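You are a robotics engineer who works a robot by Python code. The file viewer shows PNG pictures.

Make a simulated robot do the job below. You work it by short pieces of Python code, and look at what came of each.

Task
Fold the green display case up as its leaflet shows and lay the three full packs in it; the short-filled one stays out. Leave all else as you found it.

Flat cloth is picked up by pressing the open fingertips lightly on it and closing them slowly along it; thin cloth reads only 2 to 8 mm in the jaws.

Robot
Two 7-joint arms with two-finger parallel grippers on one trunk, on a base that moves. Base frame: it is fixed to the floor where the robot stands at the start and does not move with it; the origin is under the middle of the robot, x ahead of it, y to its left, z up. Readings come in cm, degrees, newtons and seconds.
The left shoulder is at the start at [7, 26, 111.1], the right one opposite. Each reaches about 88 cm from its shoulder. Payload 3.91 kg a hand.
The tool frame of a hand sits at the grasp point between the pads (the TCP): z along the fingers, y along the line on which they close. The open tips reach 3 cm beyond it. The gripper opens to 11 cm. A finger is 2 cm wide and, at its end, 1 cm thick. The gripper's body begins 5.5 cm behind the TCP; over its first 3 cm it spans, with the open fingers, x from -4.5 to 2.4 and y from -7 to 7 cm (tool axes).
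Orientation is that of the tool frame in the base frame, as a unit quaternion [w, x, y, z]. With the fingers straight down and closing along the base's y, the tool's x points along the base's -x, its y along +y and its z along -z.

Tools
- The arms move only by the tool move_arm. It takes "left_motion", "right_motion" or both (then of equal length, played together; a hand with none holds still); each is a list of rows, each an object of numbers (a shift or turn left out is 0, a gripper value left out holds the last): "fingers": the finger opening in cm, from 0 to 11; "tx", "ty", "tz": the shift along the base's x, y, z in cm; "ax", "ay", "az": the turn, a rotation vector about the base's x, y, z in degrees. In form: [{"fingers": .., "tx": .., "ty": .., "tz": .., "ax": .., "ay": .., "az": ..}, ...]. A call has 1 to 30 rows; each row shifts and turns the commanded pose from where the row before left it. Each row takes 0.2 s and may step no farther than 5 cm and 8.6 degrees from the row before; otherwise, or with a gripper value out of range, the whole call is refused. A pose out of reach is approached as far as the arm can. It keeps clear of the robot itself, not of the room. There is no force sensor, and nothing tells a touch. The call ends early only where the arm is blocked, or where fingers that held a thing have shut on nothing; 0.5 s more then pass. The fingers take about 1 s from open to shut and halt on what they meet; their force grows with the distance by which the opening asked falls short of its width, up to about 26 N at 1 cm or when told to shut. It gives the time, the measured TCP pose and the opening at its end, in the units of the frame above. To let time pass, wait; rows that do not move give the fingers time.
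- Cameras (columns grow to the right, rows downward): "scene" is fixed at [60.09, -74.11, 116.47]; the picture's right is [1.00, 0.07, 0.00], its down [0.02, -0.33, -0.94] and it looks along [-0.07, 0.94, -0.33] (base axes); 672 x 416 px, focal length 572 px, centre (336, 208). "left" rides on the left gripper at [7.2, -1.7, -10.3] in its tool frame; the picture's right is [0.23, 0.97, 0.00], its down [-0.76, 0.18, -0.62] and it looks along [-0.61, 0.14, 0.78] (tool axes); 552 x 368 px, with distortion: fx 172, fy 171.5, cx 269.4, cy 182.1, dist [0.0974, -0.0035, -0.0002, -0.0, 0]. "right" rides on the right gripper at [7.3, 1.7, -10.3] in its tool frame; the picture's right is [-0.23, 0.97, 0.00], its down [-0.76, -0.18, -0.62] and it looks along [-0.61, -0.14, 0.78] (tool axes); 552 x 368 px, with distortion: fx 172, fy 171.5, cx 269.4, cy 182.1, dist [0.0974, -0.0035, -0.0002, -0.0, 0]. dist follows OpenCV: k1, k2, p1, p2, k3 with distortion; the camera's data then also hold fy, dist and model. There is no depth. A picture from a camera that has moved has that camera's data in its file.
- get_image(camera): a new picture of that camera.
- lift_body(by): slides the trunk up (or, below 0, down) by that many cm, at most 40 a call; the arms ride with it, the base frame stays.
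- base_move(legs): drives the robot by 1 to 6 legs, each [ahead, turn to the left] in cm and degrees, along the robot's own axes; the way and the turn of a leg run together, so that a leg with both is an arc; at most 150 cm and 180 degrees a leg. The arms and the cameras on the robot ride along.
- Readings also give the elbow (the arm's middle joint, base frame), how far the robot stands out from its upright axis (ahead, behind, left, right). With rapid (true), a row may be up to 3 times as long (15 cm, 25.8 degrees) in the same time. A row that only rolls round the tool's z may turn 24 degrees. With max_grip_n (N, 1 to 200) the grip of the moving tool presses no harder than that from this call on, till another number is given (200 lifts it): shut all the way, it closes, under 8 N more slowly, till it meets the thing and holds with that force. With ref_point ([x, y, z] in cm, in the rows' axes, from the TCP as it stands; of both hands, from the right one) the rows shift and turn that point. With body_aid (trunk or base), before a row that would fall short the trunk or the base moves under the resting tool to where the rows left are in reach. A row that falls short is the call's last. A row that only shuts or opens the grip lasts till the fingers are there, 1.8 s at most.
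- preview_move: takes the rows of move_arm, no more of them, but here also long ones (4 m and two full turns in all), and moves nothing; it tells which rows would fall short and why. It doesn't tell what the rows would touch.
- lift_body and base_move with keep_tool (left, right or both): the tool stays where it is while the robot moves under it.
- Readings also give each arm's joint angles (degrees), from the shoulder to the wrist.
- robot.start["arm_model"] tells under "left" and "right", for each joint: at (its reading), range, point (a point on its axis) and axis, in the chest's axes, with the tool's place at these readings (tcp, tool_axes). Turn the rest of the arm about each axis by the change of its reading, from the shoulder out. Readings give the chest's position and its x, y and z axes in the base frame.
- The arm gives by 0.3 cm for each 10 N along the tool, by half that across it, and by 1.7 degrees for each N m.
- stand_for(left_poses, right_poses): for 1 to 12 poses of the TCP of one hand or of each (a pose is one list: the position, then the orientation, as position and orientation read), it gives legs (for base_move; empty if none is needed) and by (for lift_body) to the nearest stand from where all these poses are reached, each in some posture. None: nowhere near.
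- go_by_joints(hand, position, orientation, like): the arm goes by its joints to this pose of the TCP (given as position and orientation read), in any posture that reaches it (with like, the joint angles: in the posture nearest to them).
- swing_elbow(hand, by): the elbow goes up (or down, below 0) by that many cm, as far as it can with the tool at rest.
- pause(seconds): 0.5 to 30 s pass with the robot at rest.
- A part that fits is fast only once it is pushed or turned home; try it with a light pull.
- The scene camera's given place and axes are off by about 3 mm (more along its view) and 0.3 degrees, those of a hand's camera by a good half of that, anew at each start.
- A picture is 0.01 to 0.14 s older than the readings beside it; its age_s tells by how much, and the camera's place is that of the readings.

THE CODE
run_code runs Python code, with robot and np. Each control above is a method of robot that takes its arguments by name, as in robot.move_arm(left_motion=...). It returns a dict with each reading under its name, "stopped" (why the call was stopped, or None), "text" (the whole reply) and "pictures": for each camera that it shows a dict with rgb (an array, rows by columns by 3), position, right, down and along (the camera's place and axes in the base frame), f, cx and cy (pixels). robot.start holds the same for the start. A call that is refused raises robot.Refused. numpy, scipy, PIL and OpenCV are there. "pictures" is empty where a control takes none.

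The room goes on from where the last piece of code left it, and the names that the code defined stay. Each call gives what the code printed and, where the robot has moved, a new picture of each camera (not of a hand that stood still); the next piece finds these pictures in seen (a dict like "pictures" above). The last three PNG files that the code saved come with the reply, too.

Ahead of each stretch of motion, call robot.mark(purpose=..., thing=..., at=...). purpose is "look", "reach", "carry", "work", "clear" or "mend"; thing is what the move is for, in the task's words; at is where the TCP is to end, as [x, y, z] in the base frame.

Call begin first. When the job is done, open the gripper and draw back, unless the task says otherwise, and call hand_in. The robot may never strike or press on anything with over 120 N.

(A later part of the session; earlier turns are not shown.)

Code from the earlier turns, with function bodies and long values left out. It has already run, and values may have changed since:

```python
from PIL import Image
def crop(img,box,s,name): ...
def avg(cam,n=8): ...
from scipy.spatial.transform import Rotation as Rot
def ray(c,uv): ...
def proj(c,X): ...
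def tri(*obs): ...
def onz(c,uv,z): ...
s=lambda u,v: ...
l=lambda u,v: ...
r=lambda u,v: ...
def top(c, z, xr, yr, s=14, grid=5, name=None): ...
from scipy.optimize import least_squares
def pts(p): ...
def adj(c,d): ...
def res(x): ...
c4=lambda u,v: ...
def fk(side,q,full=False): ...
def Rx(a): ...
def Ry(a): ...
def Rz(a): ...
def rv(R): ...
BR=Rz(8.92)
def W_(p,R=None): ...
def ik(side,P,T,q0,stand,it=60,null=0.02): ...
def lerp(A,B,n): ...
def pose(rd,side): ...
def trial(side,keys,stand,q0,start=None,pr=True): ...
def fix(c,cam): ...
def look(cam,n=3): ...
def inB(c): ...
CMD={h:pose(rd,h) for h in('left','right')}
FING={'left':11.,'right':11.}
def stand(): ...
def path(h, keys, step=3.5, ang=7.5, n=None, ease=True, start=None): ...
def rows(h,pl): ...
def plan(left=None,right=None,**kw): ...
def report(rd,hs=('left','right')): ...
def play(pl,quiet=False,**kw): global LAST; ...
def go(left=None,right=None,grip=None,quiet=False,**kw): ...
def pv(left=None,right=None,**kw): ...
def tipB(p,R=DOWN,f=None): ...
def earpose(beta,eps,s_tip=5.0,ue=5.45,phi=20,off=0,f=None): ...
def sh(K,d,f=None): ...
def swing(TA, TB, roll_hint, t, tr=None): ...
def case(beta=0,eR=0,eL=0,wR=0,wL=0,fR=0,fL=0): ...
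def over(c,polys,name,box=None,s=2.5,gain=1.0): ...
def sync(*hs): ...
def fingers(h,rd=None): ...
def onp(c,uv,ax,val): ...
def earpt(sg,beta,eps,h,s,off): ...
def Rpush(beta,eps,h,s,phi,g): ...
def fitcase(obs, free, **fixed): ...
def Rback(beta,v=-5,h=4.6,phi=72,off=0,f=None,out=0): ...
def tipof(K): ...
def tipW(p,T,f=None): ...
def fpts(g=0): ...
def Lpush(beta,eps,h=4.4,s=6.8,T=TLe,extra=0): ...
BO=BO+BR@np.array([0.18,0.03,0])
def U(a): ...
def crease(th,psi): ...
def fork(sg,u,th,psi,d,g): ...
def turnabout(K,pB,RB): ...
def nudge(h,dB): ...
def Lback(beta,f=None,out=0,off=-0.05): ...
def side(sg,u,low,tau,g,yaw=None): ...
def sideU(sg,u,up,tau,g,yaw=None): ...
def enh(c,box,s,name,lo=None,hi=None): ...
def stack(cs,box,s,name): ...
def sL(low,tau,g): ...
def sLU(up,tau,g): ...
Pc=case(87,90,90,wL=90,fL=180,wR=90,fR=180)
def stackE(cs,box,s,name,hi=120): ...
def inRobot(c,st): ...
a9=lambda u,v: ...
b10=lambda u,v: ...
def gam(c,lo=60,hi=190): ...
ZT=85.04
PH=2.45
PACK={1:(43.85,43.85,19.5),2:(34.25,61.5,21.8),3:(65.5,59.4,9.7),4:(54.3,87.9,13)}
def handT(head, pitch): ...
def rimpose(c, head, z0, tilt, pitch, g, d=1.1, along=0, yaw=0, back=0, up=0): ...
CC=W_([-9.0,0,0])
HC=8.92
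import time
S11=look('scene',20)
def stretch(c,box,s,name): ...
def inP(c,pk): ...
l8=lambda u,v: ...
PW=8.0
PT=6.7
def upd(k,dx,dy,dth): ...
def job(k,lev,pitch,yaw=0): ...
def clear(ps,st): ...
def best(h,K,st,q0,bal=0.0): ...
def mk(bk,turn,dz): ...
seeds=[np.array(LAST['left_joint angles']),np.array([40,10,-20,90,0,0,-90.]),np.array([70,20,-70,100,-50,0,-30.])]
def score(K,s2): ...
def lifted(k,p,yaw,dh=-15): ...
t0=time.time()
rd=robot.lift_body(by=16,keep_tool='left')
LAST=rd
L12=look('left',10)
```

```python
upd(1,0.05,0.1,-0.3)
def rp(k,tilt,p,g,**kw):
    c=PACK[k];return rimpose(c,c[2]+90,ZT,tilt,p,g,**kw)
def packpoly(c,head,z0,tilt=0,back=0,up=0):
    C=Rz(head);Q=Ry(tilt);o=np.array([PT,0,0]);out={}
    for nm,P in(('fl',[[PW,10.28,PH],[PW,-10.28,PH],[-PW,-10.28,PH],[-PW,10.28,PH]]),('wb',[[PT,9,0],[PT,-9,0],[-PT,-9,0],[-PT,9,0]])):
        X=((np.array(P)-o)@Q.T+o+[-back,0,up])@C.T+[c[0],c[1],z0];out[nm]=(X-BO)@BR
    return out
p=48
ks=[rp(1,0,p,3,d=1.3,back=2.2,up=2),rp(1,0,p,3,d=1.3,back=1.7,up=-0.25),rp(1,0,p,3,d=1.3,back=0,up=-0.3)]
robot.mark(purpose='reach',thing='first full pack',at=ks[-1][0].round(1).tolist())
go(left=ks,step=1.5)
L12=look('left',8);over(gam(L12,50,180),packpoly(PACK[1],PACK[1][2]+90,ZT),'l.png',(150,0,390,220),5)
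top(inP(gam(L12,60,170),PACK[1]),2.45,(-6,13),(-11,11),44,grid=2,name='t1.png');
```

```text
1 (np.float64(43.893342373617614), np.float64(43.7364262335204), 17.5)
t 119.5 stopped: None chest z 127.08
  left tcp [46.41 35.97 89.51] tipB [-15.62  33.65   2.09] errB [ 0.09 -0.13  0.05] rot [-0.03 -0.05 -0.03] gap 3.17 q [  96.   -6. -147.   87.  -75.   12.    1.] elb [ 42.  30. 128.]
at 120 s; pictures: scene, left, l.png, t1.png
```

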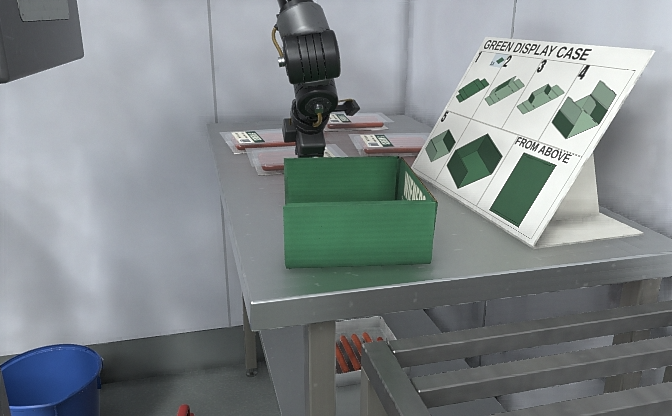

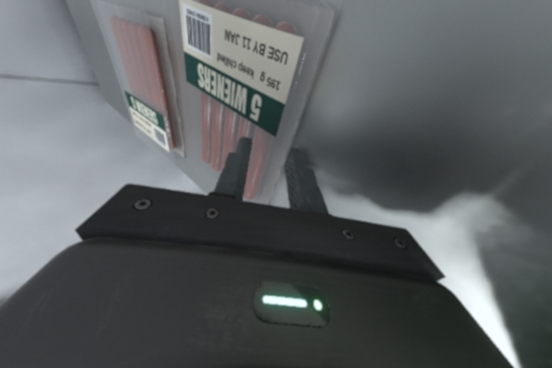

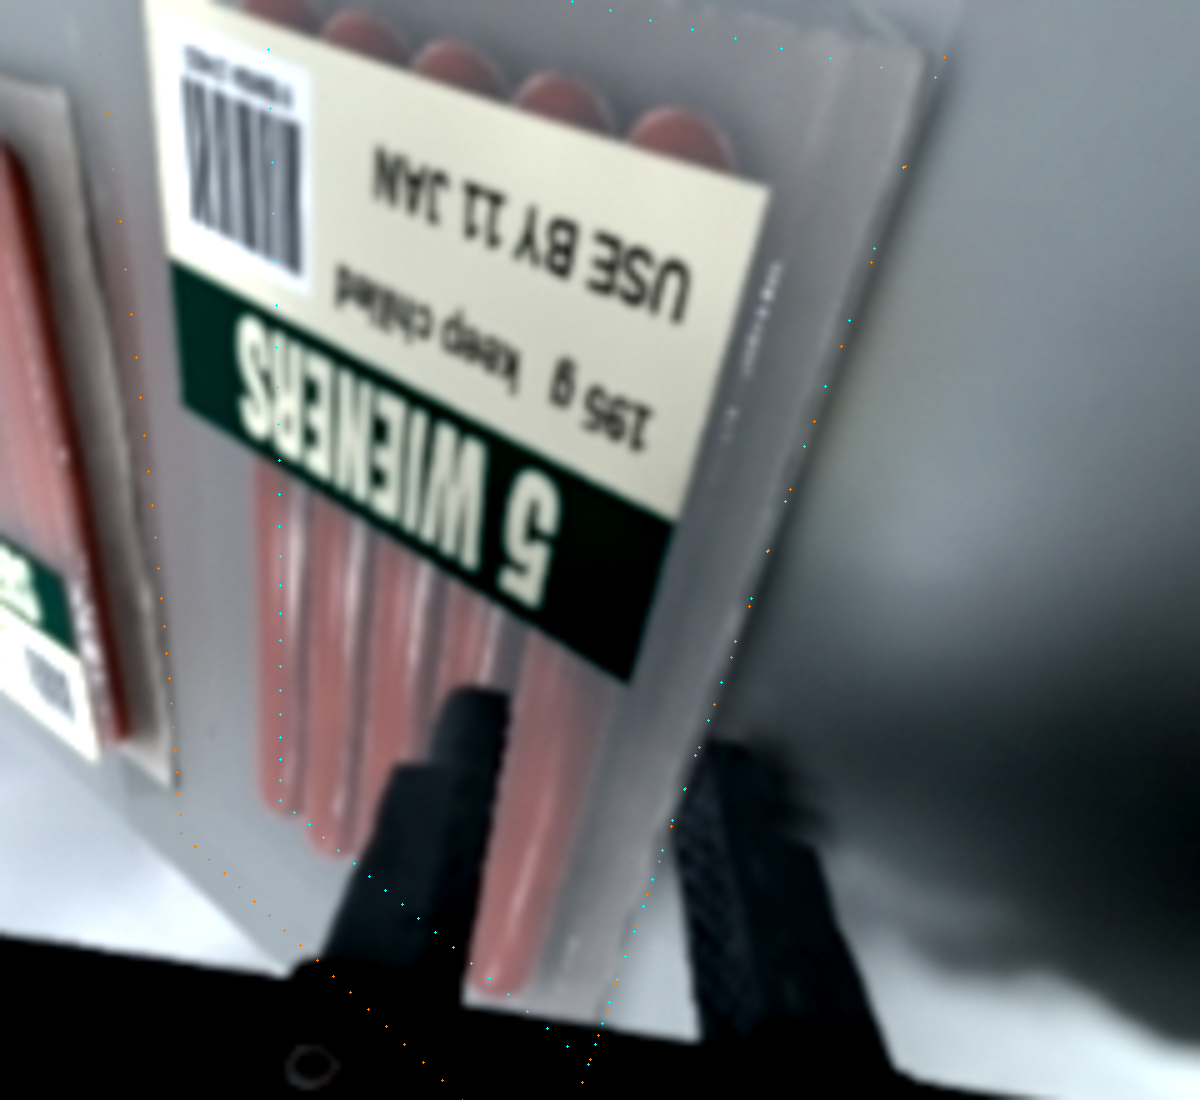

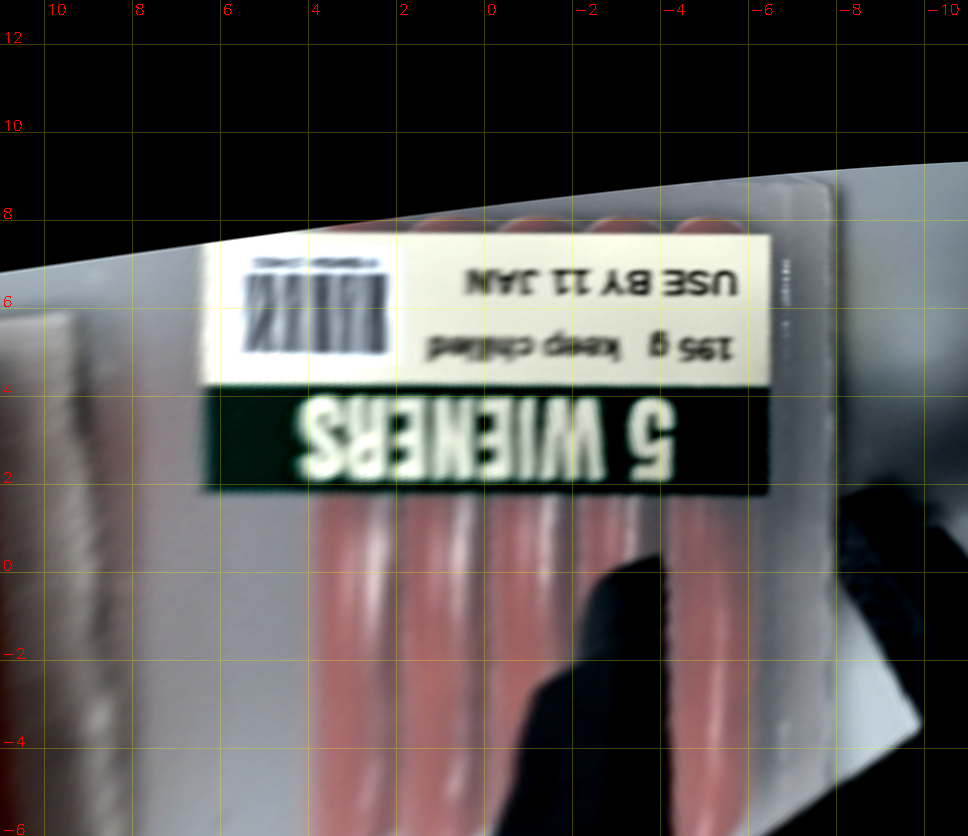

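```python
ks=[rp(1,1,p,2.6,d=1.3,back=-0.3),rp(1,10,p,1.9,d=1.3,back=-0.3),rp(1,22,p,1.3,d=1.3,back=-0.3)]
robot.mark(purpose='carry',thing='first full pack',at=rp(1,p,p,0)[0].round(1).tolist())
go(left=ks,step=1.2,grip=200)
L12=look('left',4);over(gam(L12,20,200),packpoly(PACK[1],PACK[1][2]+90,ZT,22),'l.png',(150,0,390,220),5)
```

```text
t 121.2 stopped: None chest z 127.08
  left tcp [45.79 37.58 94.74] tipB [-15.97  35.34   7.32] errB [-0.03 -0.08  0.22] rot [-0.03 -0.27 -0.11] gap 1.35 q [ 103.   -2. -145.   95.  -77.   12.    1.] elb [ 42.  32. 133.]
at 121 s; pictures: scene, left, l.png
```

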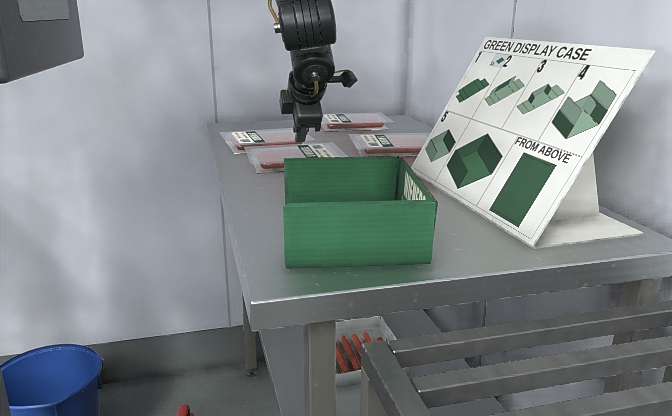

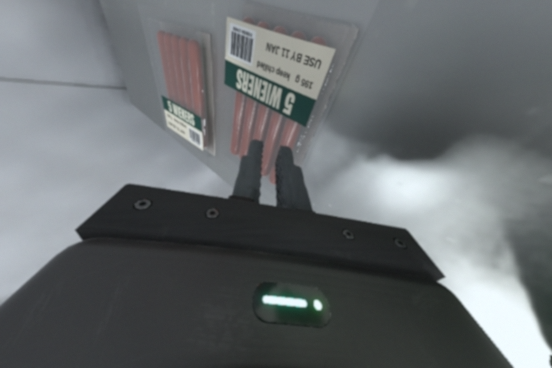

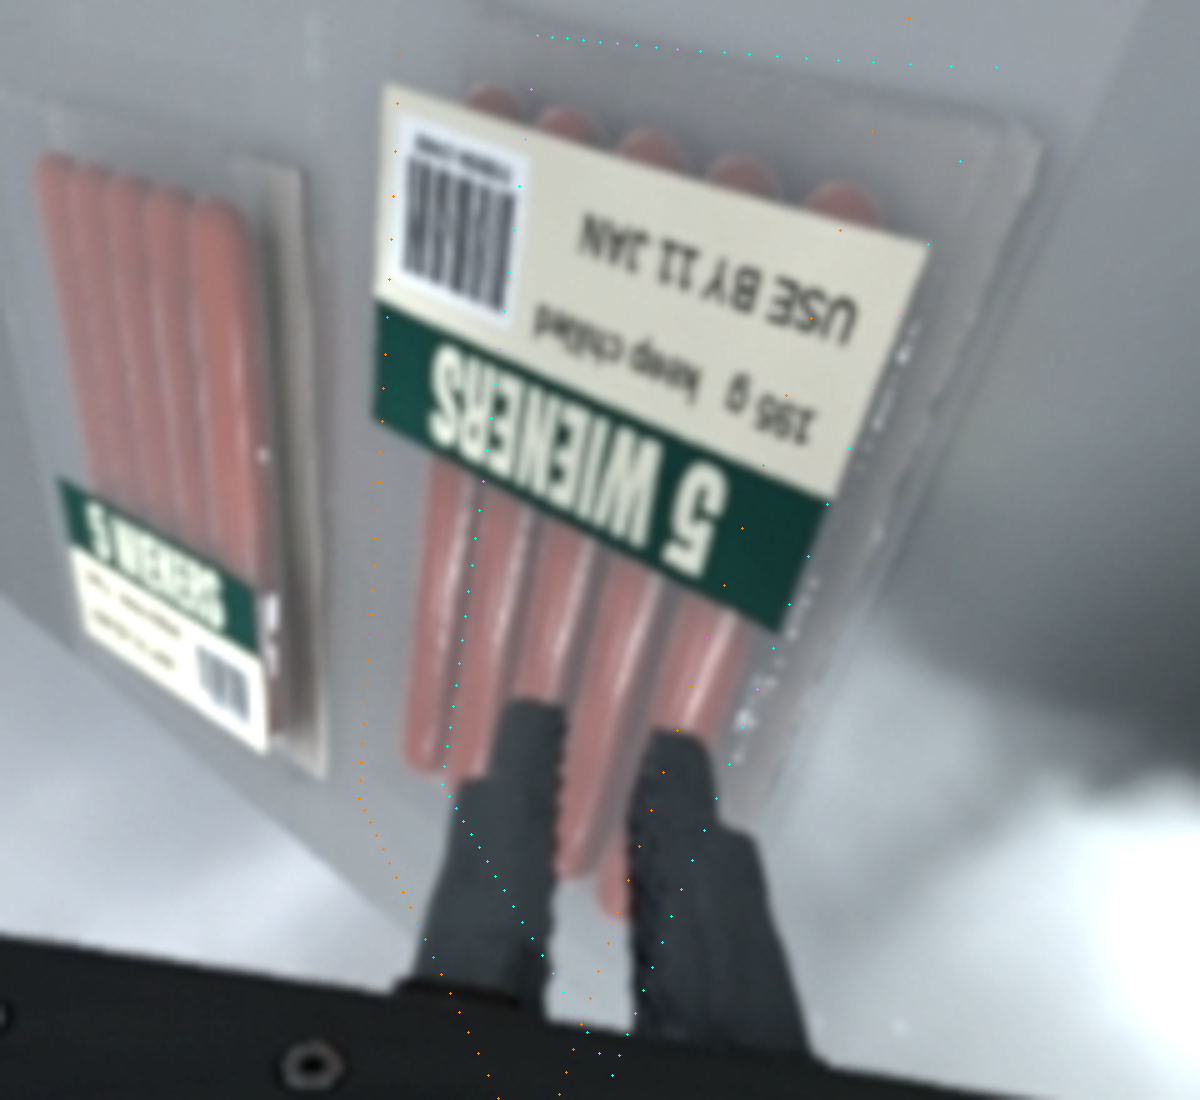

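```python
L13=look('left',20);S13=look('scene',10)
top(inP(gam(L13,80,160),PACK[1]),2.45,(-12,13),(-11,11),44,grid=2,name='t1.png');stack([S11,S13],(235,135,355,180),6,'a.png');stretch(L13,(300,0,400,140),8,'b.png')
```

```text
at 121 s; pictures: t1.png, a.png, b.png
```

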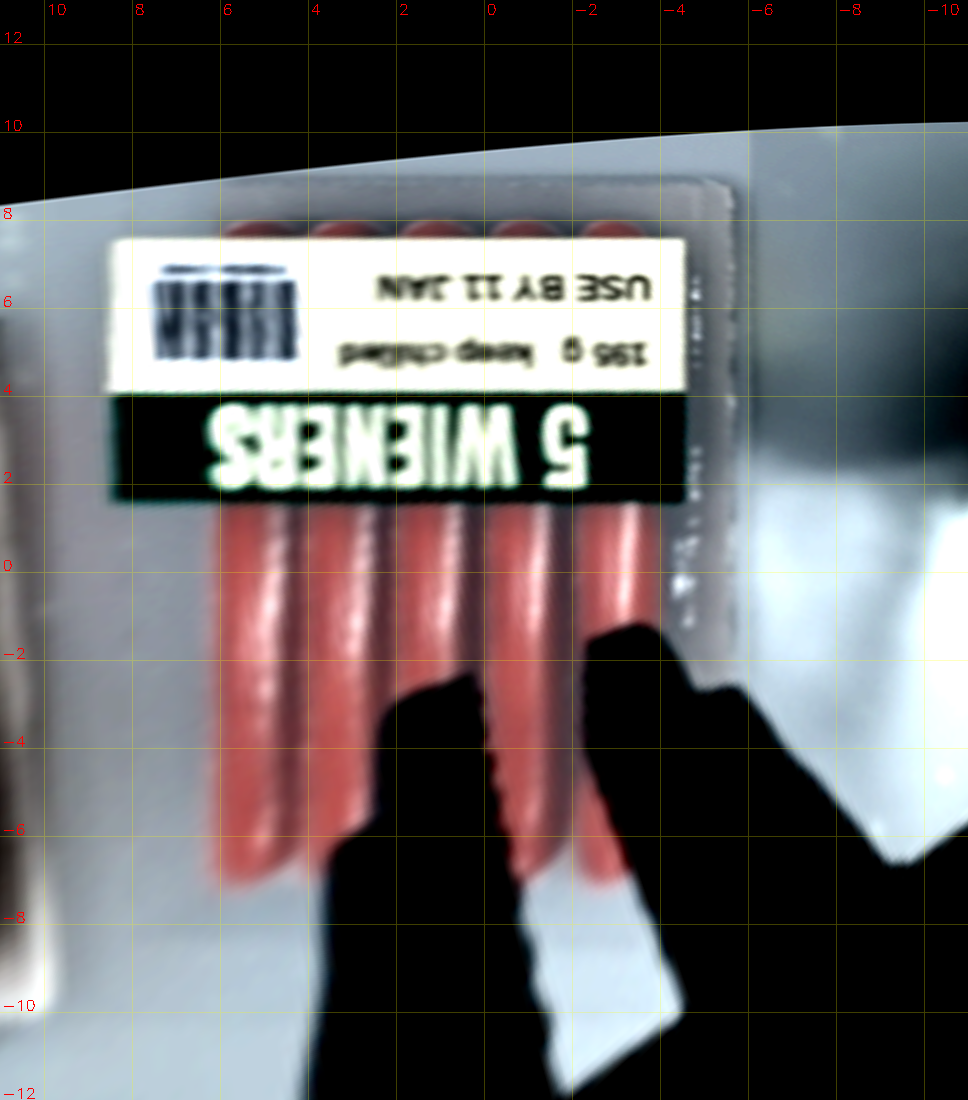

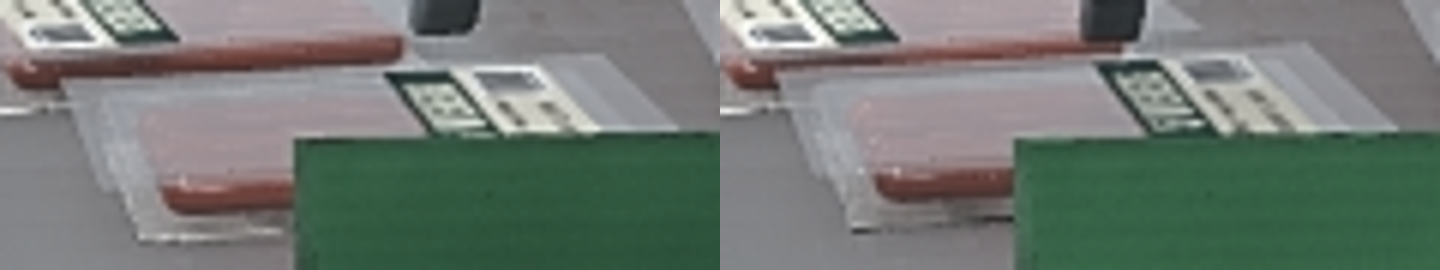

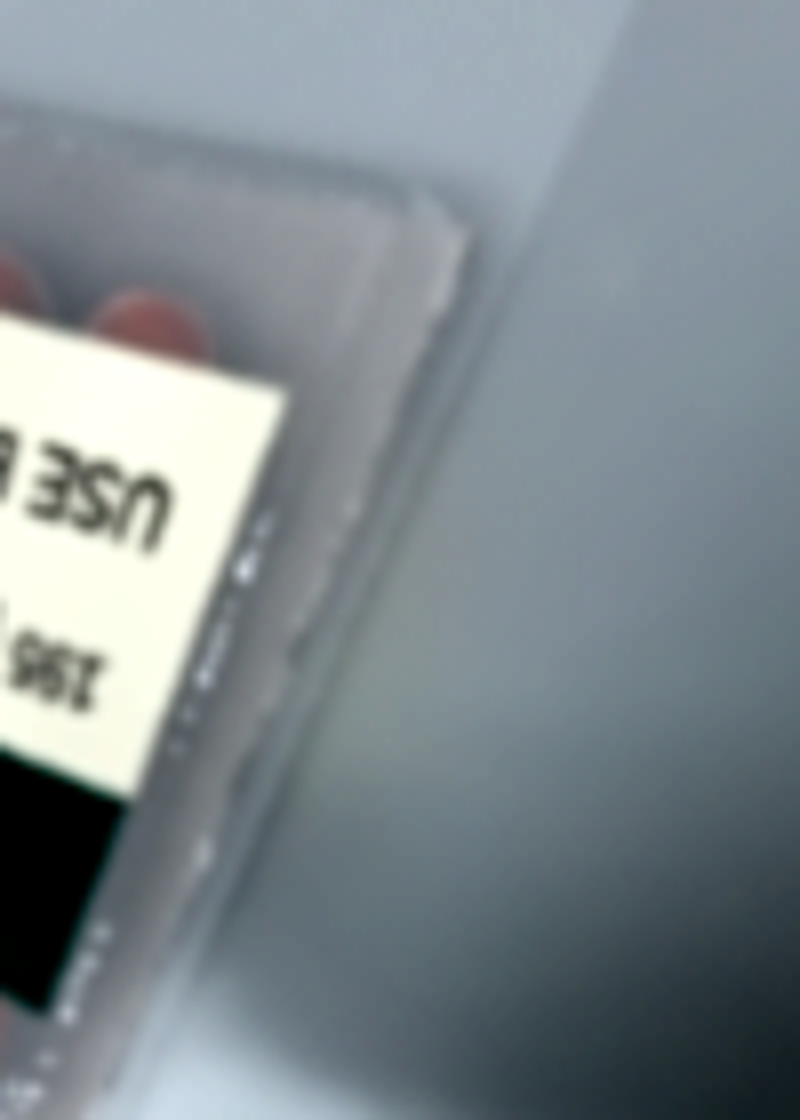

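```python
upd(1,-0.1,1.95,0.2)
def ok(**kw):
    pl=plan(**kw);n=len(next(iter(pl.values())));idx=np.unique(np.linspace(0,n-1,min(n,30)).round().astype(int))
    t=robot.preview_move(**{h+'_motion':rows(h,[p[i] for i in idx]) for h,p in pl.items()})['text']
    return 'ok' if 'every row' in t else t[t.find('row'):][:170]
s2=stand()
for yaw in(10,0,-12,-24):
    o=[]
    for k in(1,2,3):o.append([score(rp(k,0,p,2,yaw=yaw),s2) for p in(30,35,40)])
    o.append([score(rimpose(CC,HC,ZT+0.3,0,p,2,yaw=yaw,back=1.5),s2) for p in(30,35,40,45)]);print(yaw,o)
for yaw in(0,-12):
    for p in(32,36,40):print(yaw,p,ok(left=[rp(1,0,p,3,yaw=yaw,back=2.5,up=3),rp(1,0,p,3,yaw=yaw,back=2),rp(1,0,p,3,yaw=yaw),rp(1,20,p,1,yaw=yaw)]))
for cfg in[(7.5,0,0),(7.5,0,8),(7.5,0,24),(7.5,0,31),(12,8,8),(7.5,12,8),(14,15,8),(7.5,12,16)]:
  for yaw in(0,-18):
    s3=mk(*cfg);o=[]
    for k in(1,2,3):o.append([score(rp(k,0,p,2,yaw=yaw),s3) for p in(30,35,40)])
    o.append([score(rimpose(CC,HC,ZT+0.3,0,p,2,yaw=yaw,back=1.5),s3) for p in(30,35,40,45)]);print(cfg,yaw,o)
```

```text
1 (np.float64(43.211594369509456), np.float64(45.56610370752901), 17.7)
10 [[-21, -13, -5], [-17, -9, -1], [-42, -39, -37], [-34, -29, -23, -18]]
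0 [[-17, -8, 0], [-16, -8, 0], [-8, -6, -23], [-24, -18, -12, -6]]
-12 [[-16, -8, 0], [-20, -12, -5], [14, 14, 14], [-13, -7, -1, 5]]
-24 [[-21, -14, -7], [-26, -20, -13], [14, 14, 14], [7, 4, 11, 14]]
0 32 row 3, 4 (row 3: joint 3, 5 at its end (1 is at the shoulder); short by 0.7 cm and 4.0 degrees; no clear posture reaches the last pose from here; it does with the base 10
0 36 row 3 (row 3: joint 3, 5 at its end (1 is at the shoulder); short by 0.9 cm and 4.0 degrees; no clear posture reaches the last pose from here; it does with the base 10.0 
0 40 ok
-12 32 row 4 (row 4: joint 3, 5 at its end (1 is at the shoulder); short by 1.1 cm and 8.0 degrees; the last pose is in reach with the trunk moved by -15.0 cm; with body_aid the
-12 36 row 4 (row 4: joint 3, 5 at its end (1 is at the shoulder); short by 0.8 cm and 3.0 degrees; the last pose is in reach with the trunk moved by -10.0 cm; with body_aid the
-12 40 ok
(7.5, 0, 0) 0 [[-10, -2, 0], [-26, -18, -10], [-18, -15, -13], [-24, -17, -10, -3]]
(7.5, 0, 0) -18 [[-4, 0, 2], [-28, -21, -14], [0, 3, 6], [-10, -3, 2, 9]]
(7.5, 0, 8) 0 [[-14, -5, 0], [-22, -14, -5], [-21, -19, -17], [-27, -20, -14, -8]]
(7.5, 0, 8) -18 [[-12, -4, 0], [-28, -20, -13], [6, 7, 9], [-12, -5, 0, 8]]
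(7.5, 0, 24) 0 [[-18, -10, -1], [-9, 0, 1], [-22, -19, -17], [-13, -9, -4, 0]]
(7.5, 0, 24) -18 [[-19, -11, -3], [-15, -8, -1], [-2, 14, 14], [1, 2, 8, 13]]
(7.5, 0, 31) 0 [[-17, -8, 0], [0, 0, 4], [-36, -33, -43], [11, 12, 12, 12]]
(7.5, 0, 31) -18 [[-13, -6, 0], [-3, 0, 2], [-18, -14, -11], [-12, 0, 8, 13]]
(12, 8, 8) 0 [[-20, -13, -5], [-17, -8, 0], [-27, -25, -41], [-14, -9, -4, 0]]
(12, 8, 8) -18 [[-11, -3, 1], [-14, -6, 1], [-5, -3, -2], [13, 14, 14, 14]]
(7.5, 12, 8) 0 [[-16, -8, -1], [-15, -7, 0], [-18, -35, -33], [-23, -18, -14, -10]]
(7.5, 12, 8) -18 [[-9, -1, 1], [-16, -8, 0], [11, 14, -8], [0, 9, 12, 13]]
(14, 15, 8) 0 [[-24, -17, -11], [-15, -7, 0], [-45, -44, -43], [-5, -2, 0, 0]]
(14, 15, 8) -18 [[-10, -3, 0], [-5, 0, 3], [-24, -22, -21], [13, 13, 13, 13]]
(7.5, 12, 16) 0 [[-21, -13, -5], [-14, -5, 0], [-27, -25, -23], [12, -11, -8, -5]]
(7.5, 12, 16) -18 [[-16, -8, 0], [-15, -7, 0], [-6, -4, -2], [7, 12, 13, 13]]
at 121 s; pictures: scene
```

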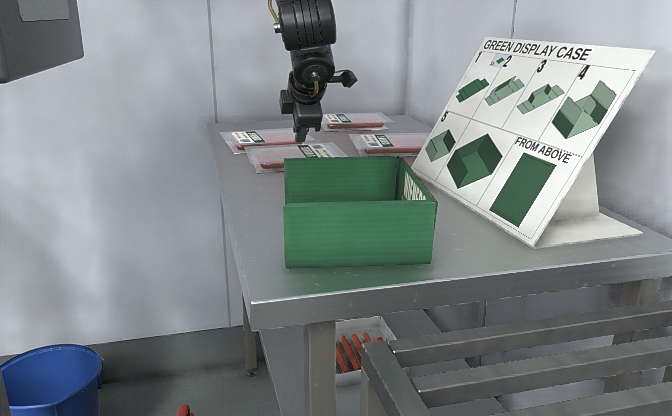

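```python
def pick_in(k,p,yaw,al=0):
    kw=dict(d=1.35,yaw=yaw,along=al)
    return [rp(k,0,p,2.5,back=2.5,up=2,**kw),rp(k,0,p,2.5,back=2.0,up=-0.2,**kw),rp(k,0,p,2.5,back=0,up=-0.25,**kw)]
def pick_up(k,p,yaw,al=0):
    kw=dict(yaw=yaw,along=al)
    ks=[rp(k,1,p,1.9,d=1.35,back=-0.1,**kw),rp(k,5,p,1.3,d=1.35,back=-0.15,**kw)]
    for t in np.arange(11,p+1,5.6):
        K=rp(k,t,p,0.1+1.3*np.tan(np.radians(p-t)),d=1.35,back=-0.2,**kw);ks.append((K[0],K[1],0))
    return ks
for p in(38,39,40):
    r_=ok(left=pick_in(1,p,-12)+pick_up(1,p,-12),step=1.5);print(p,r_)
    if r_=='ok':break
if r_=='ok':
    robot.mark(purpose='mend',thing='first full pack: take its rim again',at=pick_in(1,p,-12)[-1][0].round(1).tolist())
    go(left=pick_in(1,p,-12),step=1.5)
    L12=look('left',3);top(inP(gam(L12,60,170),PACK[1]),2.45,(-6,13),(-11,11),34,grid=2,name='t1.png')
    robot.mark(purpose='carry',thing='first full pack',at=pick_up(1,p,-12)[-1][0].round(1).tolist())
    play({'left':pick_up(1,p,-12)})
    L12=look('left',4);over(gam(L12,20,200),packpoly(PACK[1],PACK[1][2]+90,ZT,p),'l.png',(150,0,390,220),5)
```

```text
38 ok
t 123.5 stopped: None chest z 127.3
  left tcp [45.59 37.21 89.4 ] tipB [-15.67  35.33   2.31] errB [ 0.1  -0.17  0.18] rot [-2.31 -0.03 -0.29] gap 2.49 q [  92.   -8. -147.   92.  -84.   -2.    8.] elb [ 43.  29. 126.]
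t 125.2 stopped: None chest z 126.85
  left tcp [44.53 40.4  96.54] tipB [-16.23  38.69   9.5 ] errB [ 0.04 -0.08  0.29] rot [-0.91  0.22 -0.15] gap 0.29 q [ 103.   -4. -146.  105.  -84.    0.    9.] elb [ 42.  31. 133.]
at 125 s; pictures: scene, left, t1.png, l.png
```

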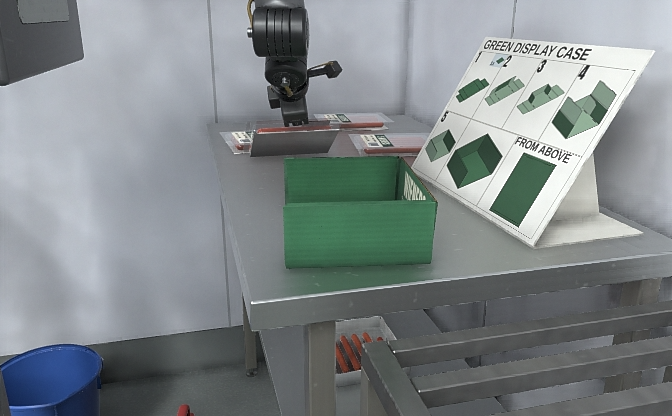

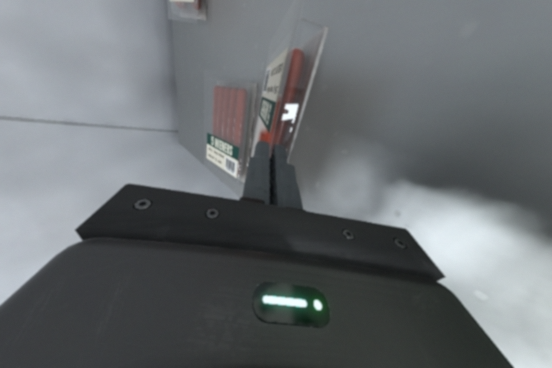

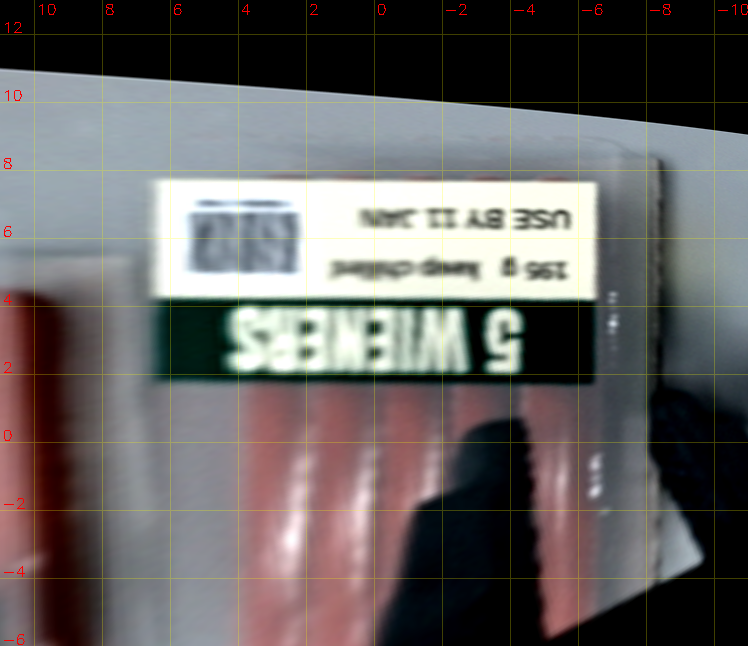

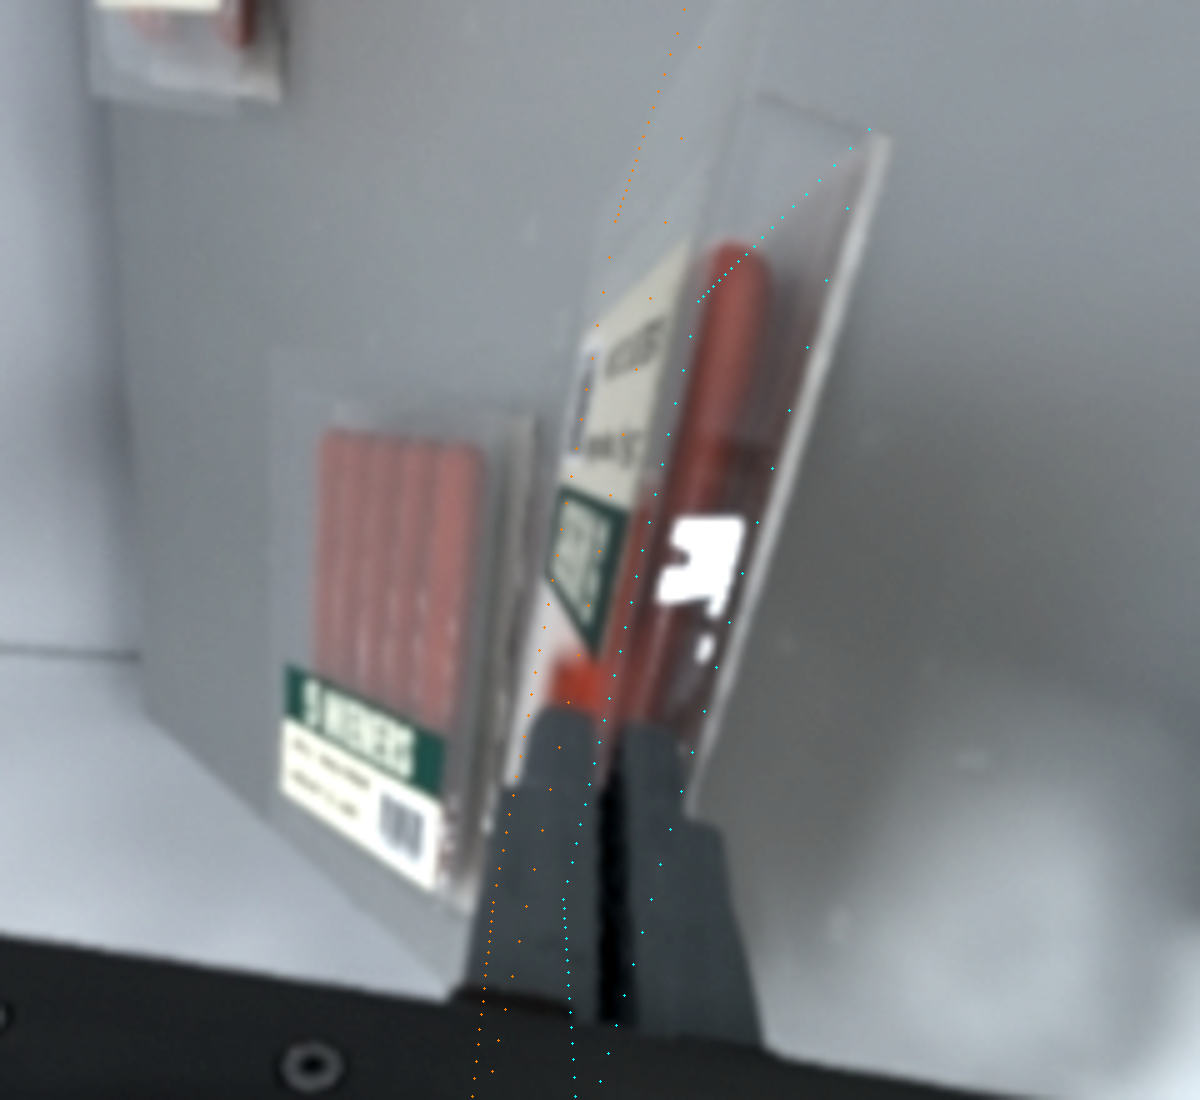

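```python
CC=W_([-10.1,0,0])
def held(c,head,z0,p,yaw,**kw):
    K=rimpose(c,head,z0,p,p,0.25,d=1.2,yaw=yaw,**kw);return (K[0],K[1],0)
c=PACK[1];y=-12
ka=[held(c,c[2]+90,ZT,41,y,back=0.8,up=0.3),held(c,c[2]+90,ZT,47,y,back=4,up=3.5)]
kb=[held((48,37),92,ZT,48,y,up=9.5),held((54,22),52,ZT,48,y,up=11.3),held(CC,HC,ZT,47,y,up=11,back=1)]
r_=ok(left=ka+kb,step=2.5,ang=6);print(r_)
if r_=='ok':
    robot.mark(purpose='carry',thing='first full pack',at=kb[-1][0].round(1).tolist())
    rd=go(left=ka,step=1.5)
    L12=look('left',2);over(gam(L12,20,200),packpoly(c,c[2]+90,ZT,47,4,3.5),'l0.png',(150,0,390,220),4)
    if 0.1<rd['left_finger_gap']<0.45:
        go(left=kb,step=2.5,ang=6)
        pp=packpoly(CC,HC,ZT,47,1,11)
        over(look('left',4),{**pp,**Pc},'l.png',gain=1.3);over(look('right',4),{**pp,**Pc},'r.png',(0,0,260,180),5.5)
```

```text
ok
t 127.0 stopped: None chest z 127.19
  left tcp [ 44.95  39.02 102.37] tipB [-15.99  36.98  15.03] errB [ 0.06 -0.11  0.04] rot [-0.02  0.04  0.2 ] gap 0.27 q [ 115.   -1. -145.  113.  -76.    5.   10.] elb [ 40.  32. 141.]
t 131.7 stopped: None chest z 127.19
  left tcp [ 52.92   5.35 109.89] tipB [-11.64  -0.21  22.55] errB [0.1  0.04 0.06] rot [-0.02  0.14  0.09] gap 0.27 q [ 123.  -11. -118.  118.  -57.  -29.  -61.] elb [ 37.  24. 146.]
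at 132 s; pictures: scene, left, l0.png, l.png, r.png
```

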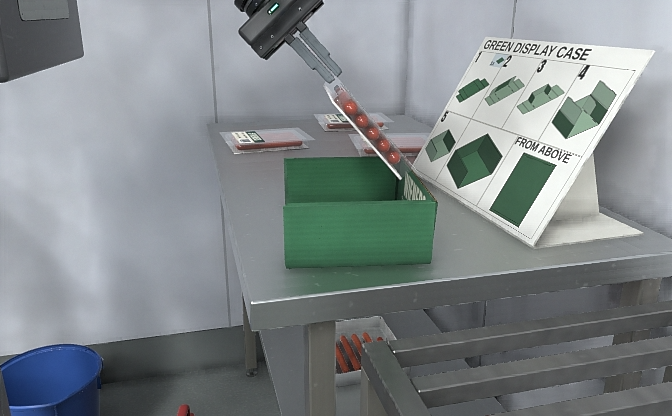

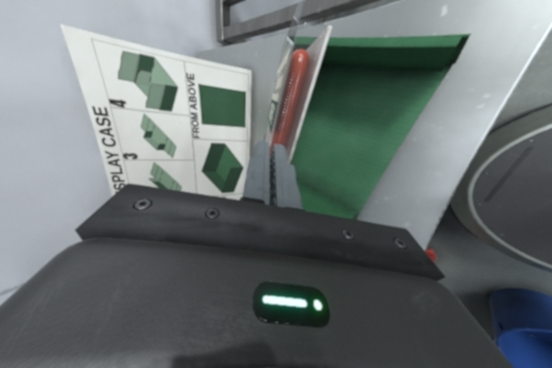

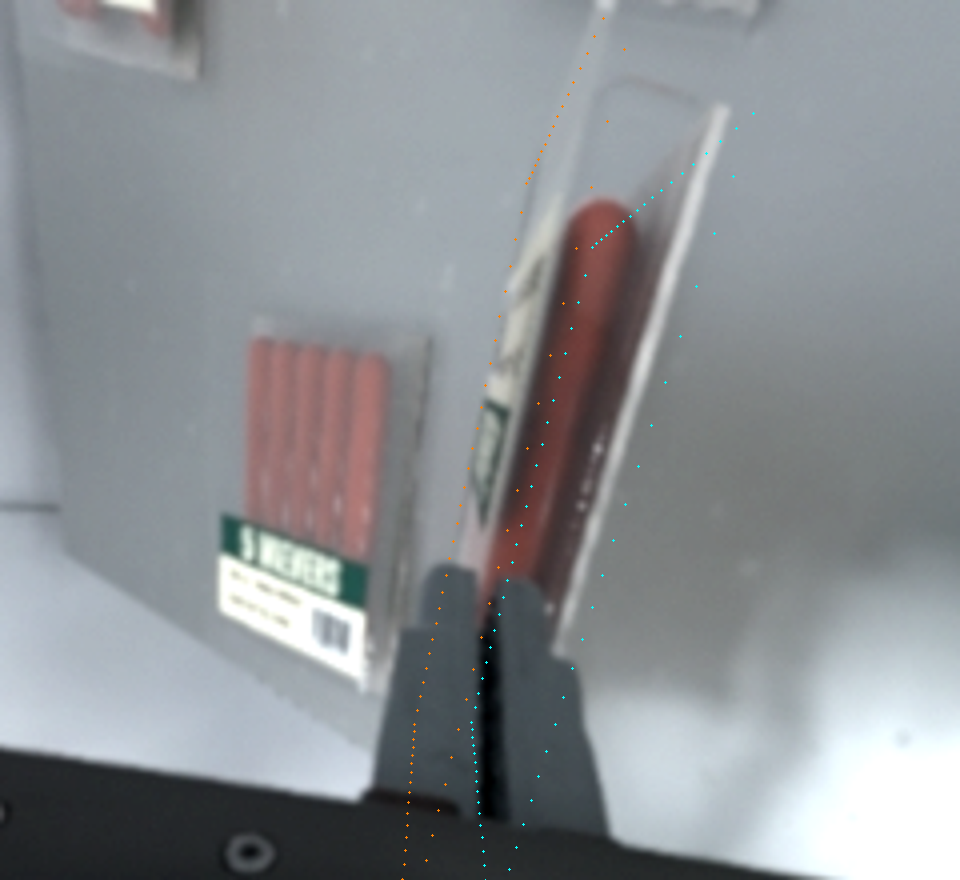

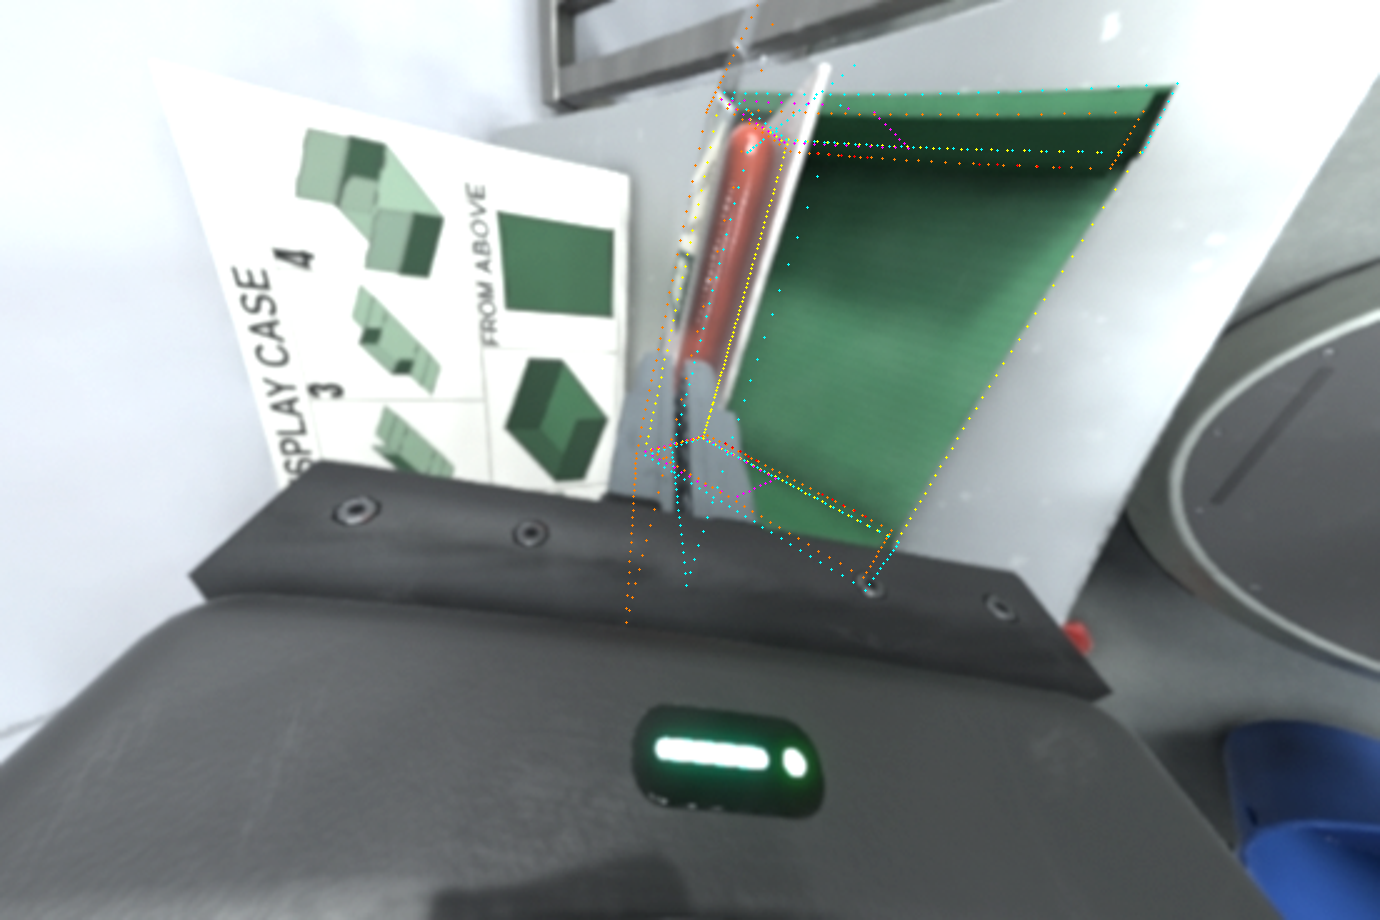

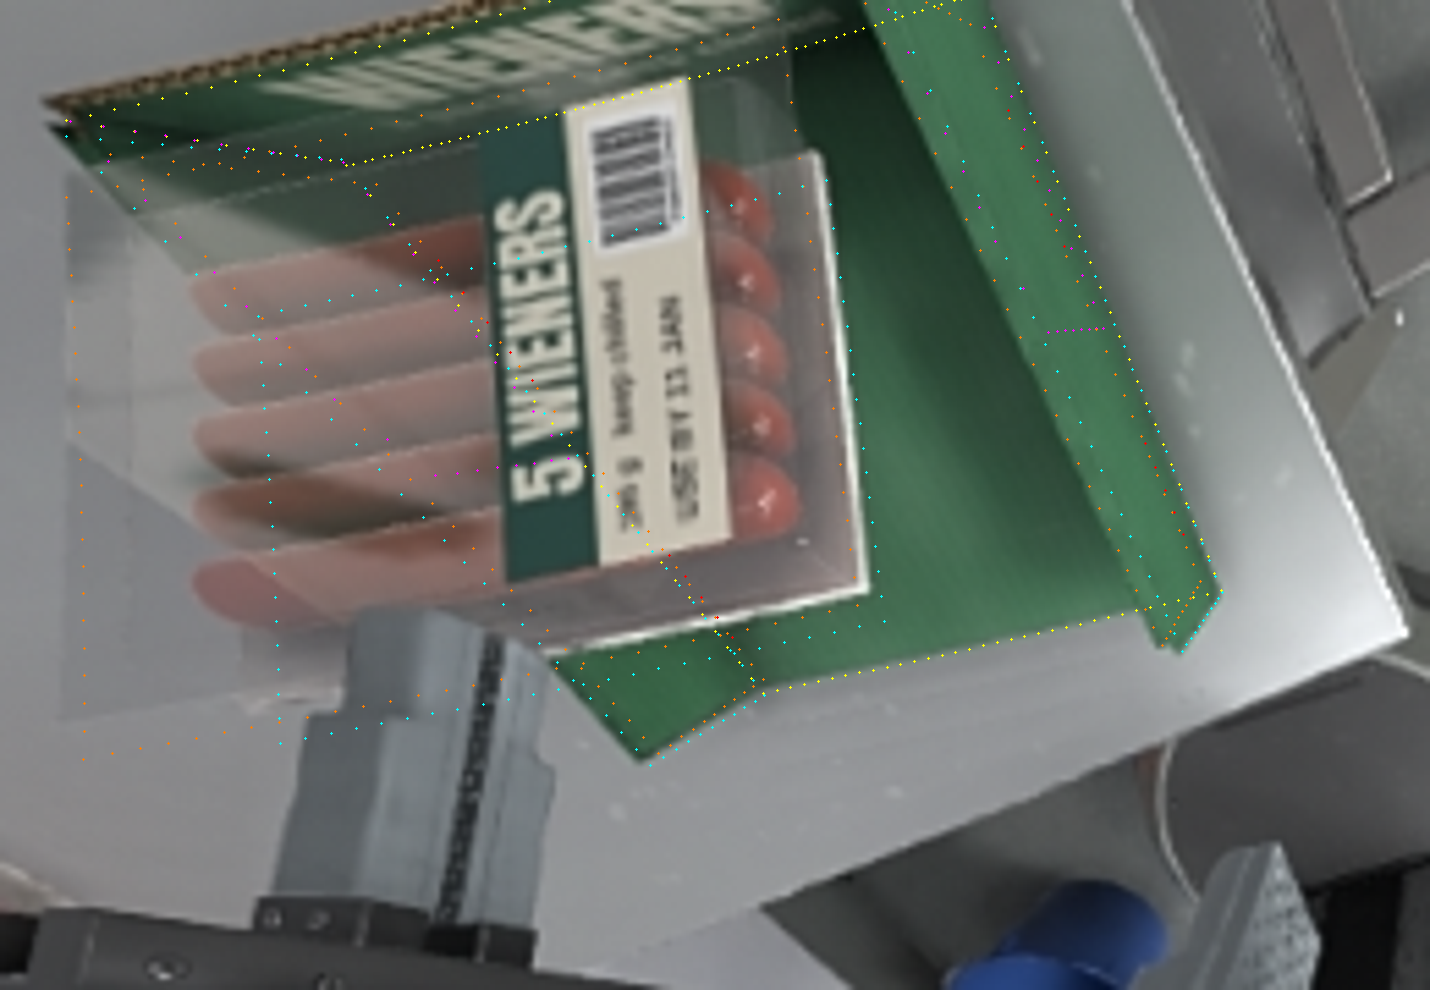

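```python
def fitpack(obs,R0_,o0):
    def f(x):
        Q=Rot.from_rotvec(x[3:]).as_matrix()@R0_
        return np.concatenate([proj(inB(c),o0+x[:3]+Q@np.array(P))-uv for c,P,uv in obs])
    so=least_squares(f,np.zeros(6));Q=Rot.from_rotvec(so.x[3:]).as_matrix()@R0_;o=o0+so.x[:3]
    print('res',so.fun.round(1));print('yaw,tilt,roll',Rot.from_matrix(Q).as_euler('ZYX',degrees=True),'far bottom mid',o+Q@[PT,0,0],'far rim',o+Q@[PW,0,PH],'held rim',o+Q@[-PW,0,PH])
    return o,Q
Rr=fix(robot.get_image(camera='right')['pictures']['right'],'right');Ll=fix(seen['left'],'left');Ss=fix(seen['scene'],'scene')
r5=lambda u,v:np.array([u/5.5,v/5.5])
ob=[(Rr,[PW,10.28,PH],r5(65,177)),(Rr,[-PW,10.28,PH],r5(60,720)),(Rr,[PW,-10.28,PH],r5(790,42)),(Rr,[PT,-9,0],r5(820,153)),(Rr,[-PT,-9,0],r5(869,592)),
(Rr,[6.5,-7.7,PH],r5(685,78)),(Rr,[-6.5,-7.7,PH],r5(732,539)),(Rr,[-6.5,-1.7,PH],r5(508,583)),(Rr,[6.5,-1.7,PH],r5(477,124)),(Ll,[-PT,-9,0],np.array(l(830,63))),(Ss,[-PT,-9,0],np.array([325,86.])),(Ss,[PT,-9,0],np.array([401.5,178.5]))]
po,pQ=fitpack(ob,Ry(50),np.array([-9,0,15.]))
P,T=pose(LAST,'left');print('rim in tool',T.T@(W_(po+pQ@[-PW,0,PH])-P))
crop(Ss['rgb'],(290,40,440,200),7,'s.png')
```

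```text
res [ 1.9 -1.3 -2.8  1.7 -1.6 -7.1  1.6  2.8 -1.7  4.1  1.7  0.7 -1.6  3.5 -1.8  2.9  1.5  1.6 -0.5 -1.3  4.8 10.7 -2.1 -3.4]
yaw,tilt,roll [-3.42 48.3  -3.36] far bottom mid [-4.11 -0.44 10.93] far rim [-1.41 -0.46 11.59] held rim [-12.04   0.18  23.54]
rim in tool [-0.17 -0.38  1.95]
at 132 s; pictures: s.png
```

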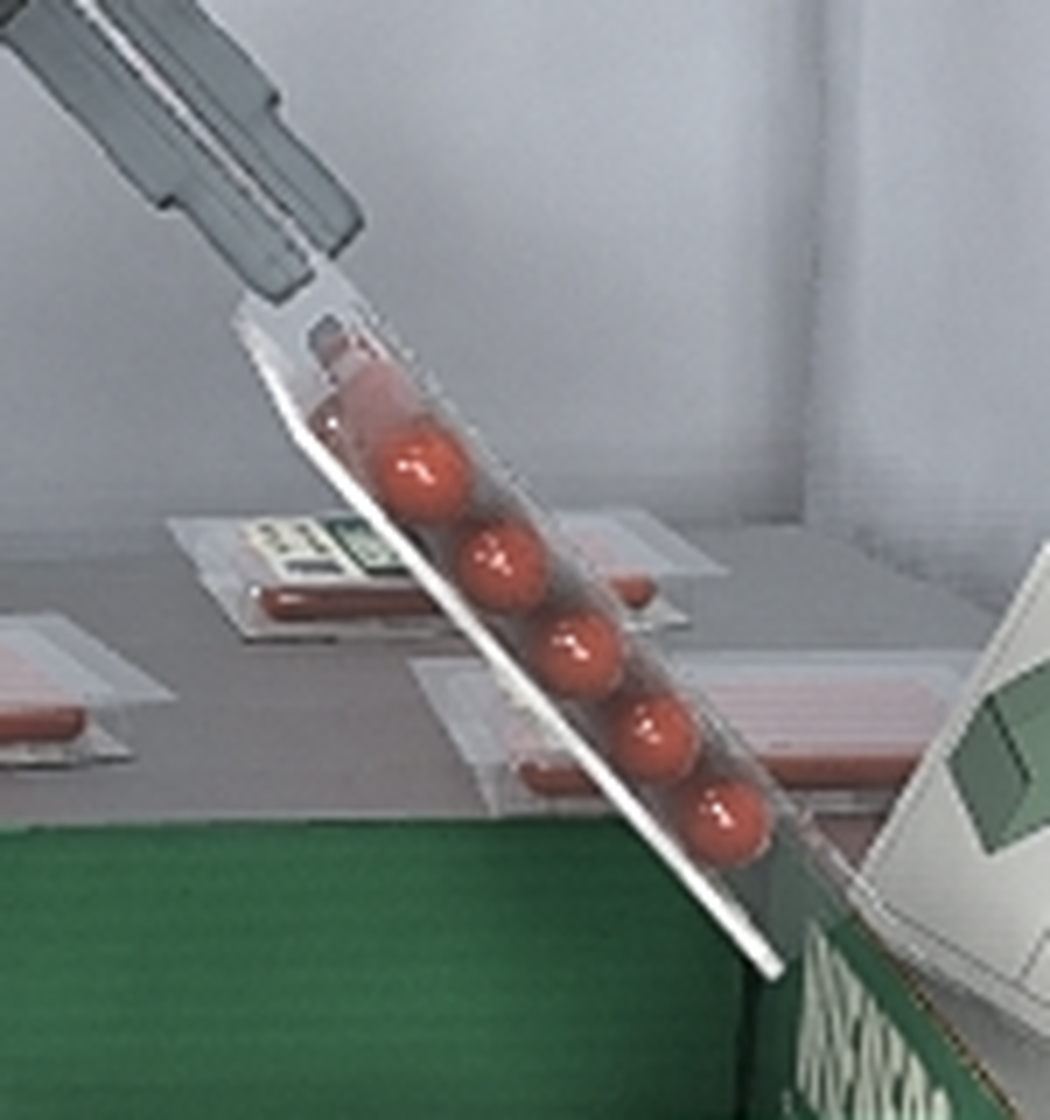

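```python
import inspect
L=look('left');R=look('right');S=look('scene')
Image.fromarray(L['rgb']).resize((1104,736),Image.BICUBIC).save('l.png')
Image.fromarray(R['rgb']).resize((1104,736),Image.BICUBIC).save('r.png')
Image.fromarray(S['rgb']).resize((1344,832),Image.BICUBIC).save('s.png')
print(CMD,FING)
print({k:np.round(v,2).tolist() for k,v in Pc.items()})
```

```text
{'left': (array([ 52.82,   5.3 , 109.83]), array([[ 0.01, -0.72,  0.69],
       [-0.99, -0.11, -0.1 ],
       [ 0.15, -0.68, -0.72]])), 'right': (array([ 54.59, -20.82, 124.14]), array([[ 0.99,  0.15, -0.  ],
       [ 0.15, -0.99, -0.  ],
       [-0.  ,  0.  , -1.  ]]))} {'left': np.float64(0.0), 'right': np.float64(6.0)}
{'base': [[-0.25, 12.05, 0.0], [-0.25, -12.05, 0.0], [-19.05, -12.05, 0.0], [-19.05, 12.05, 0.0]], 'back': [[-0.25, 11.8, 0.0], [0.18, 11.8, 8.19], [0.18, -11.8, 8.19], [-0.25, -11.8, 0.0]], 'earR': [[-0.23, -11.8, 0.35], [0.17, -11.8, 8.09], [-6.24, -11.8, 7.92], [-8.6, -11.8, 6.85], [-8.92, -11.8, 0.85]], 'wallR': [[-0.1, -12.05, 0.0], [-0.1, -12.05, 8.3], [-19.15, -12.05, 8.3], [-19.15, -12.05, 0.0]], 'flapR': [[-0.55, -11.35, 8.3], [-0.85, -11.35, 0.3], [-18.4, -11.35, 0.3], [-18.75, -11.35, 8.3]], 'slotR0': [[-16.42, -11.38, 0.15], [-12.81, -11.38, 0.15]], 'slotR1': [[-6.43, -11.38, 0.15], [-2.84, -11.38, 0.15]], 'earL': [[-0.23, 11.8, 0.35], [0.17, 11.8, 8.09], [-6.24, 11.8, 7.92], [-8.6, 11.8, 6.85], [-8.92, 11.8, 0.85]], 'wallL': [[-0.1, 12.05, 0.0], [-0.1, 12.05, 8.3], [-19.15, 12.05, 8.3], [-19.15, 12.05, 0.0]], 'flapL': [[-0.55, 11.35, 8.3], [-0.85, 11.35, 0.3], [-18.4, 11.35, 0.3], [-18.75, 11.35, 8.3]], 'slotL0': [[-16.42, 11.38, 0.15], [-12.81, 11.38, 0.15]], 'slotL1': [[-6.43, 11.38, 0.15], [-2.84, 11.38, 0.15]]}
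at 132 s; pictures: l.png, r.png, s.png
```

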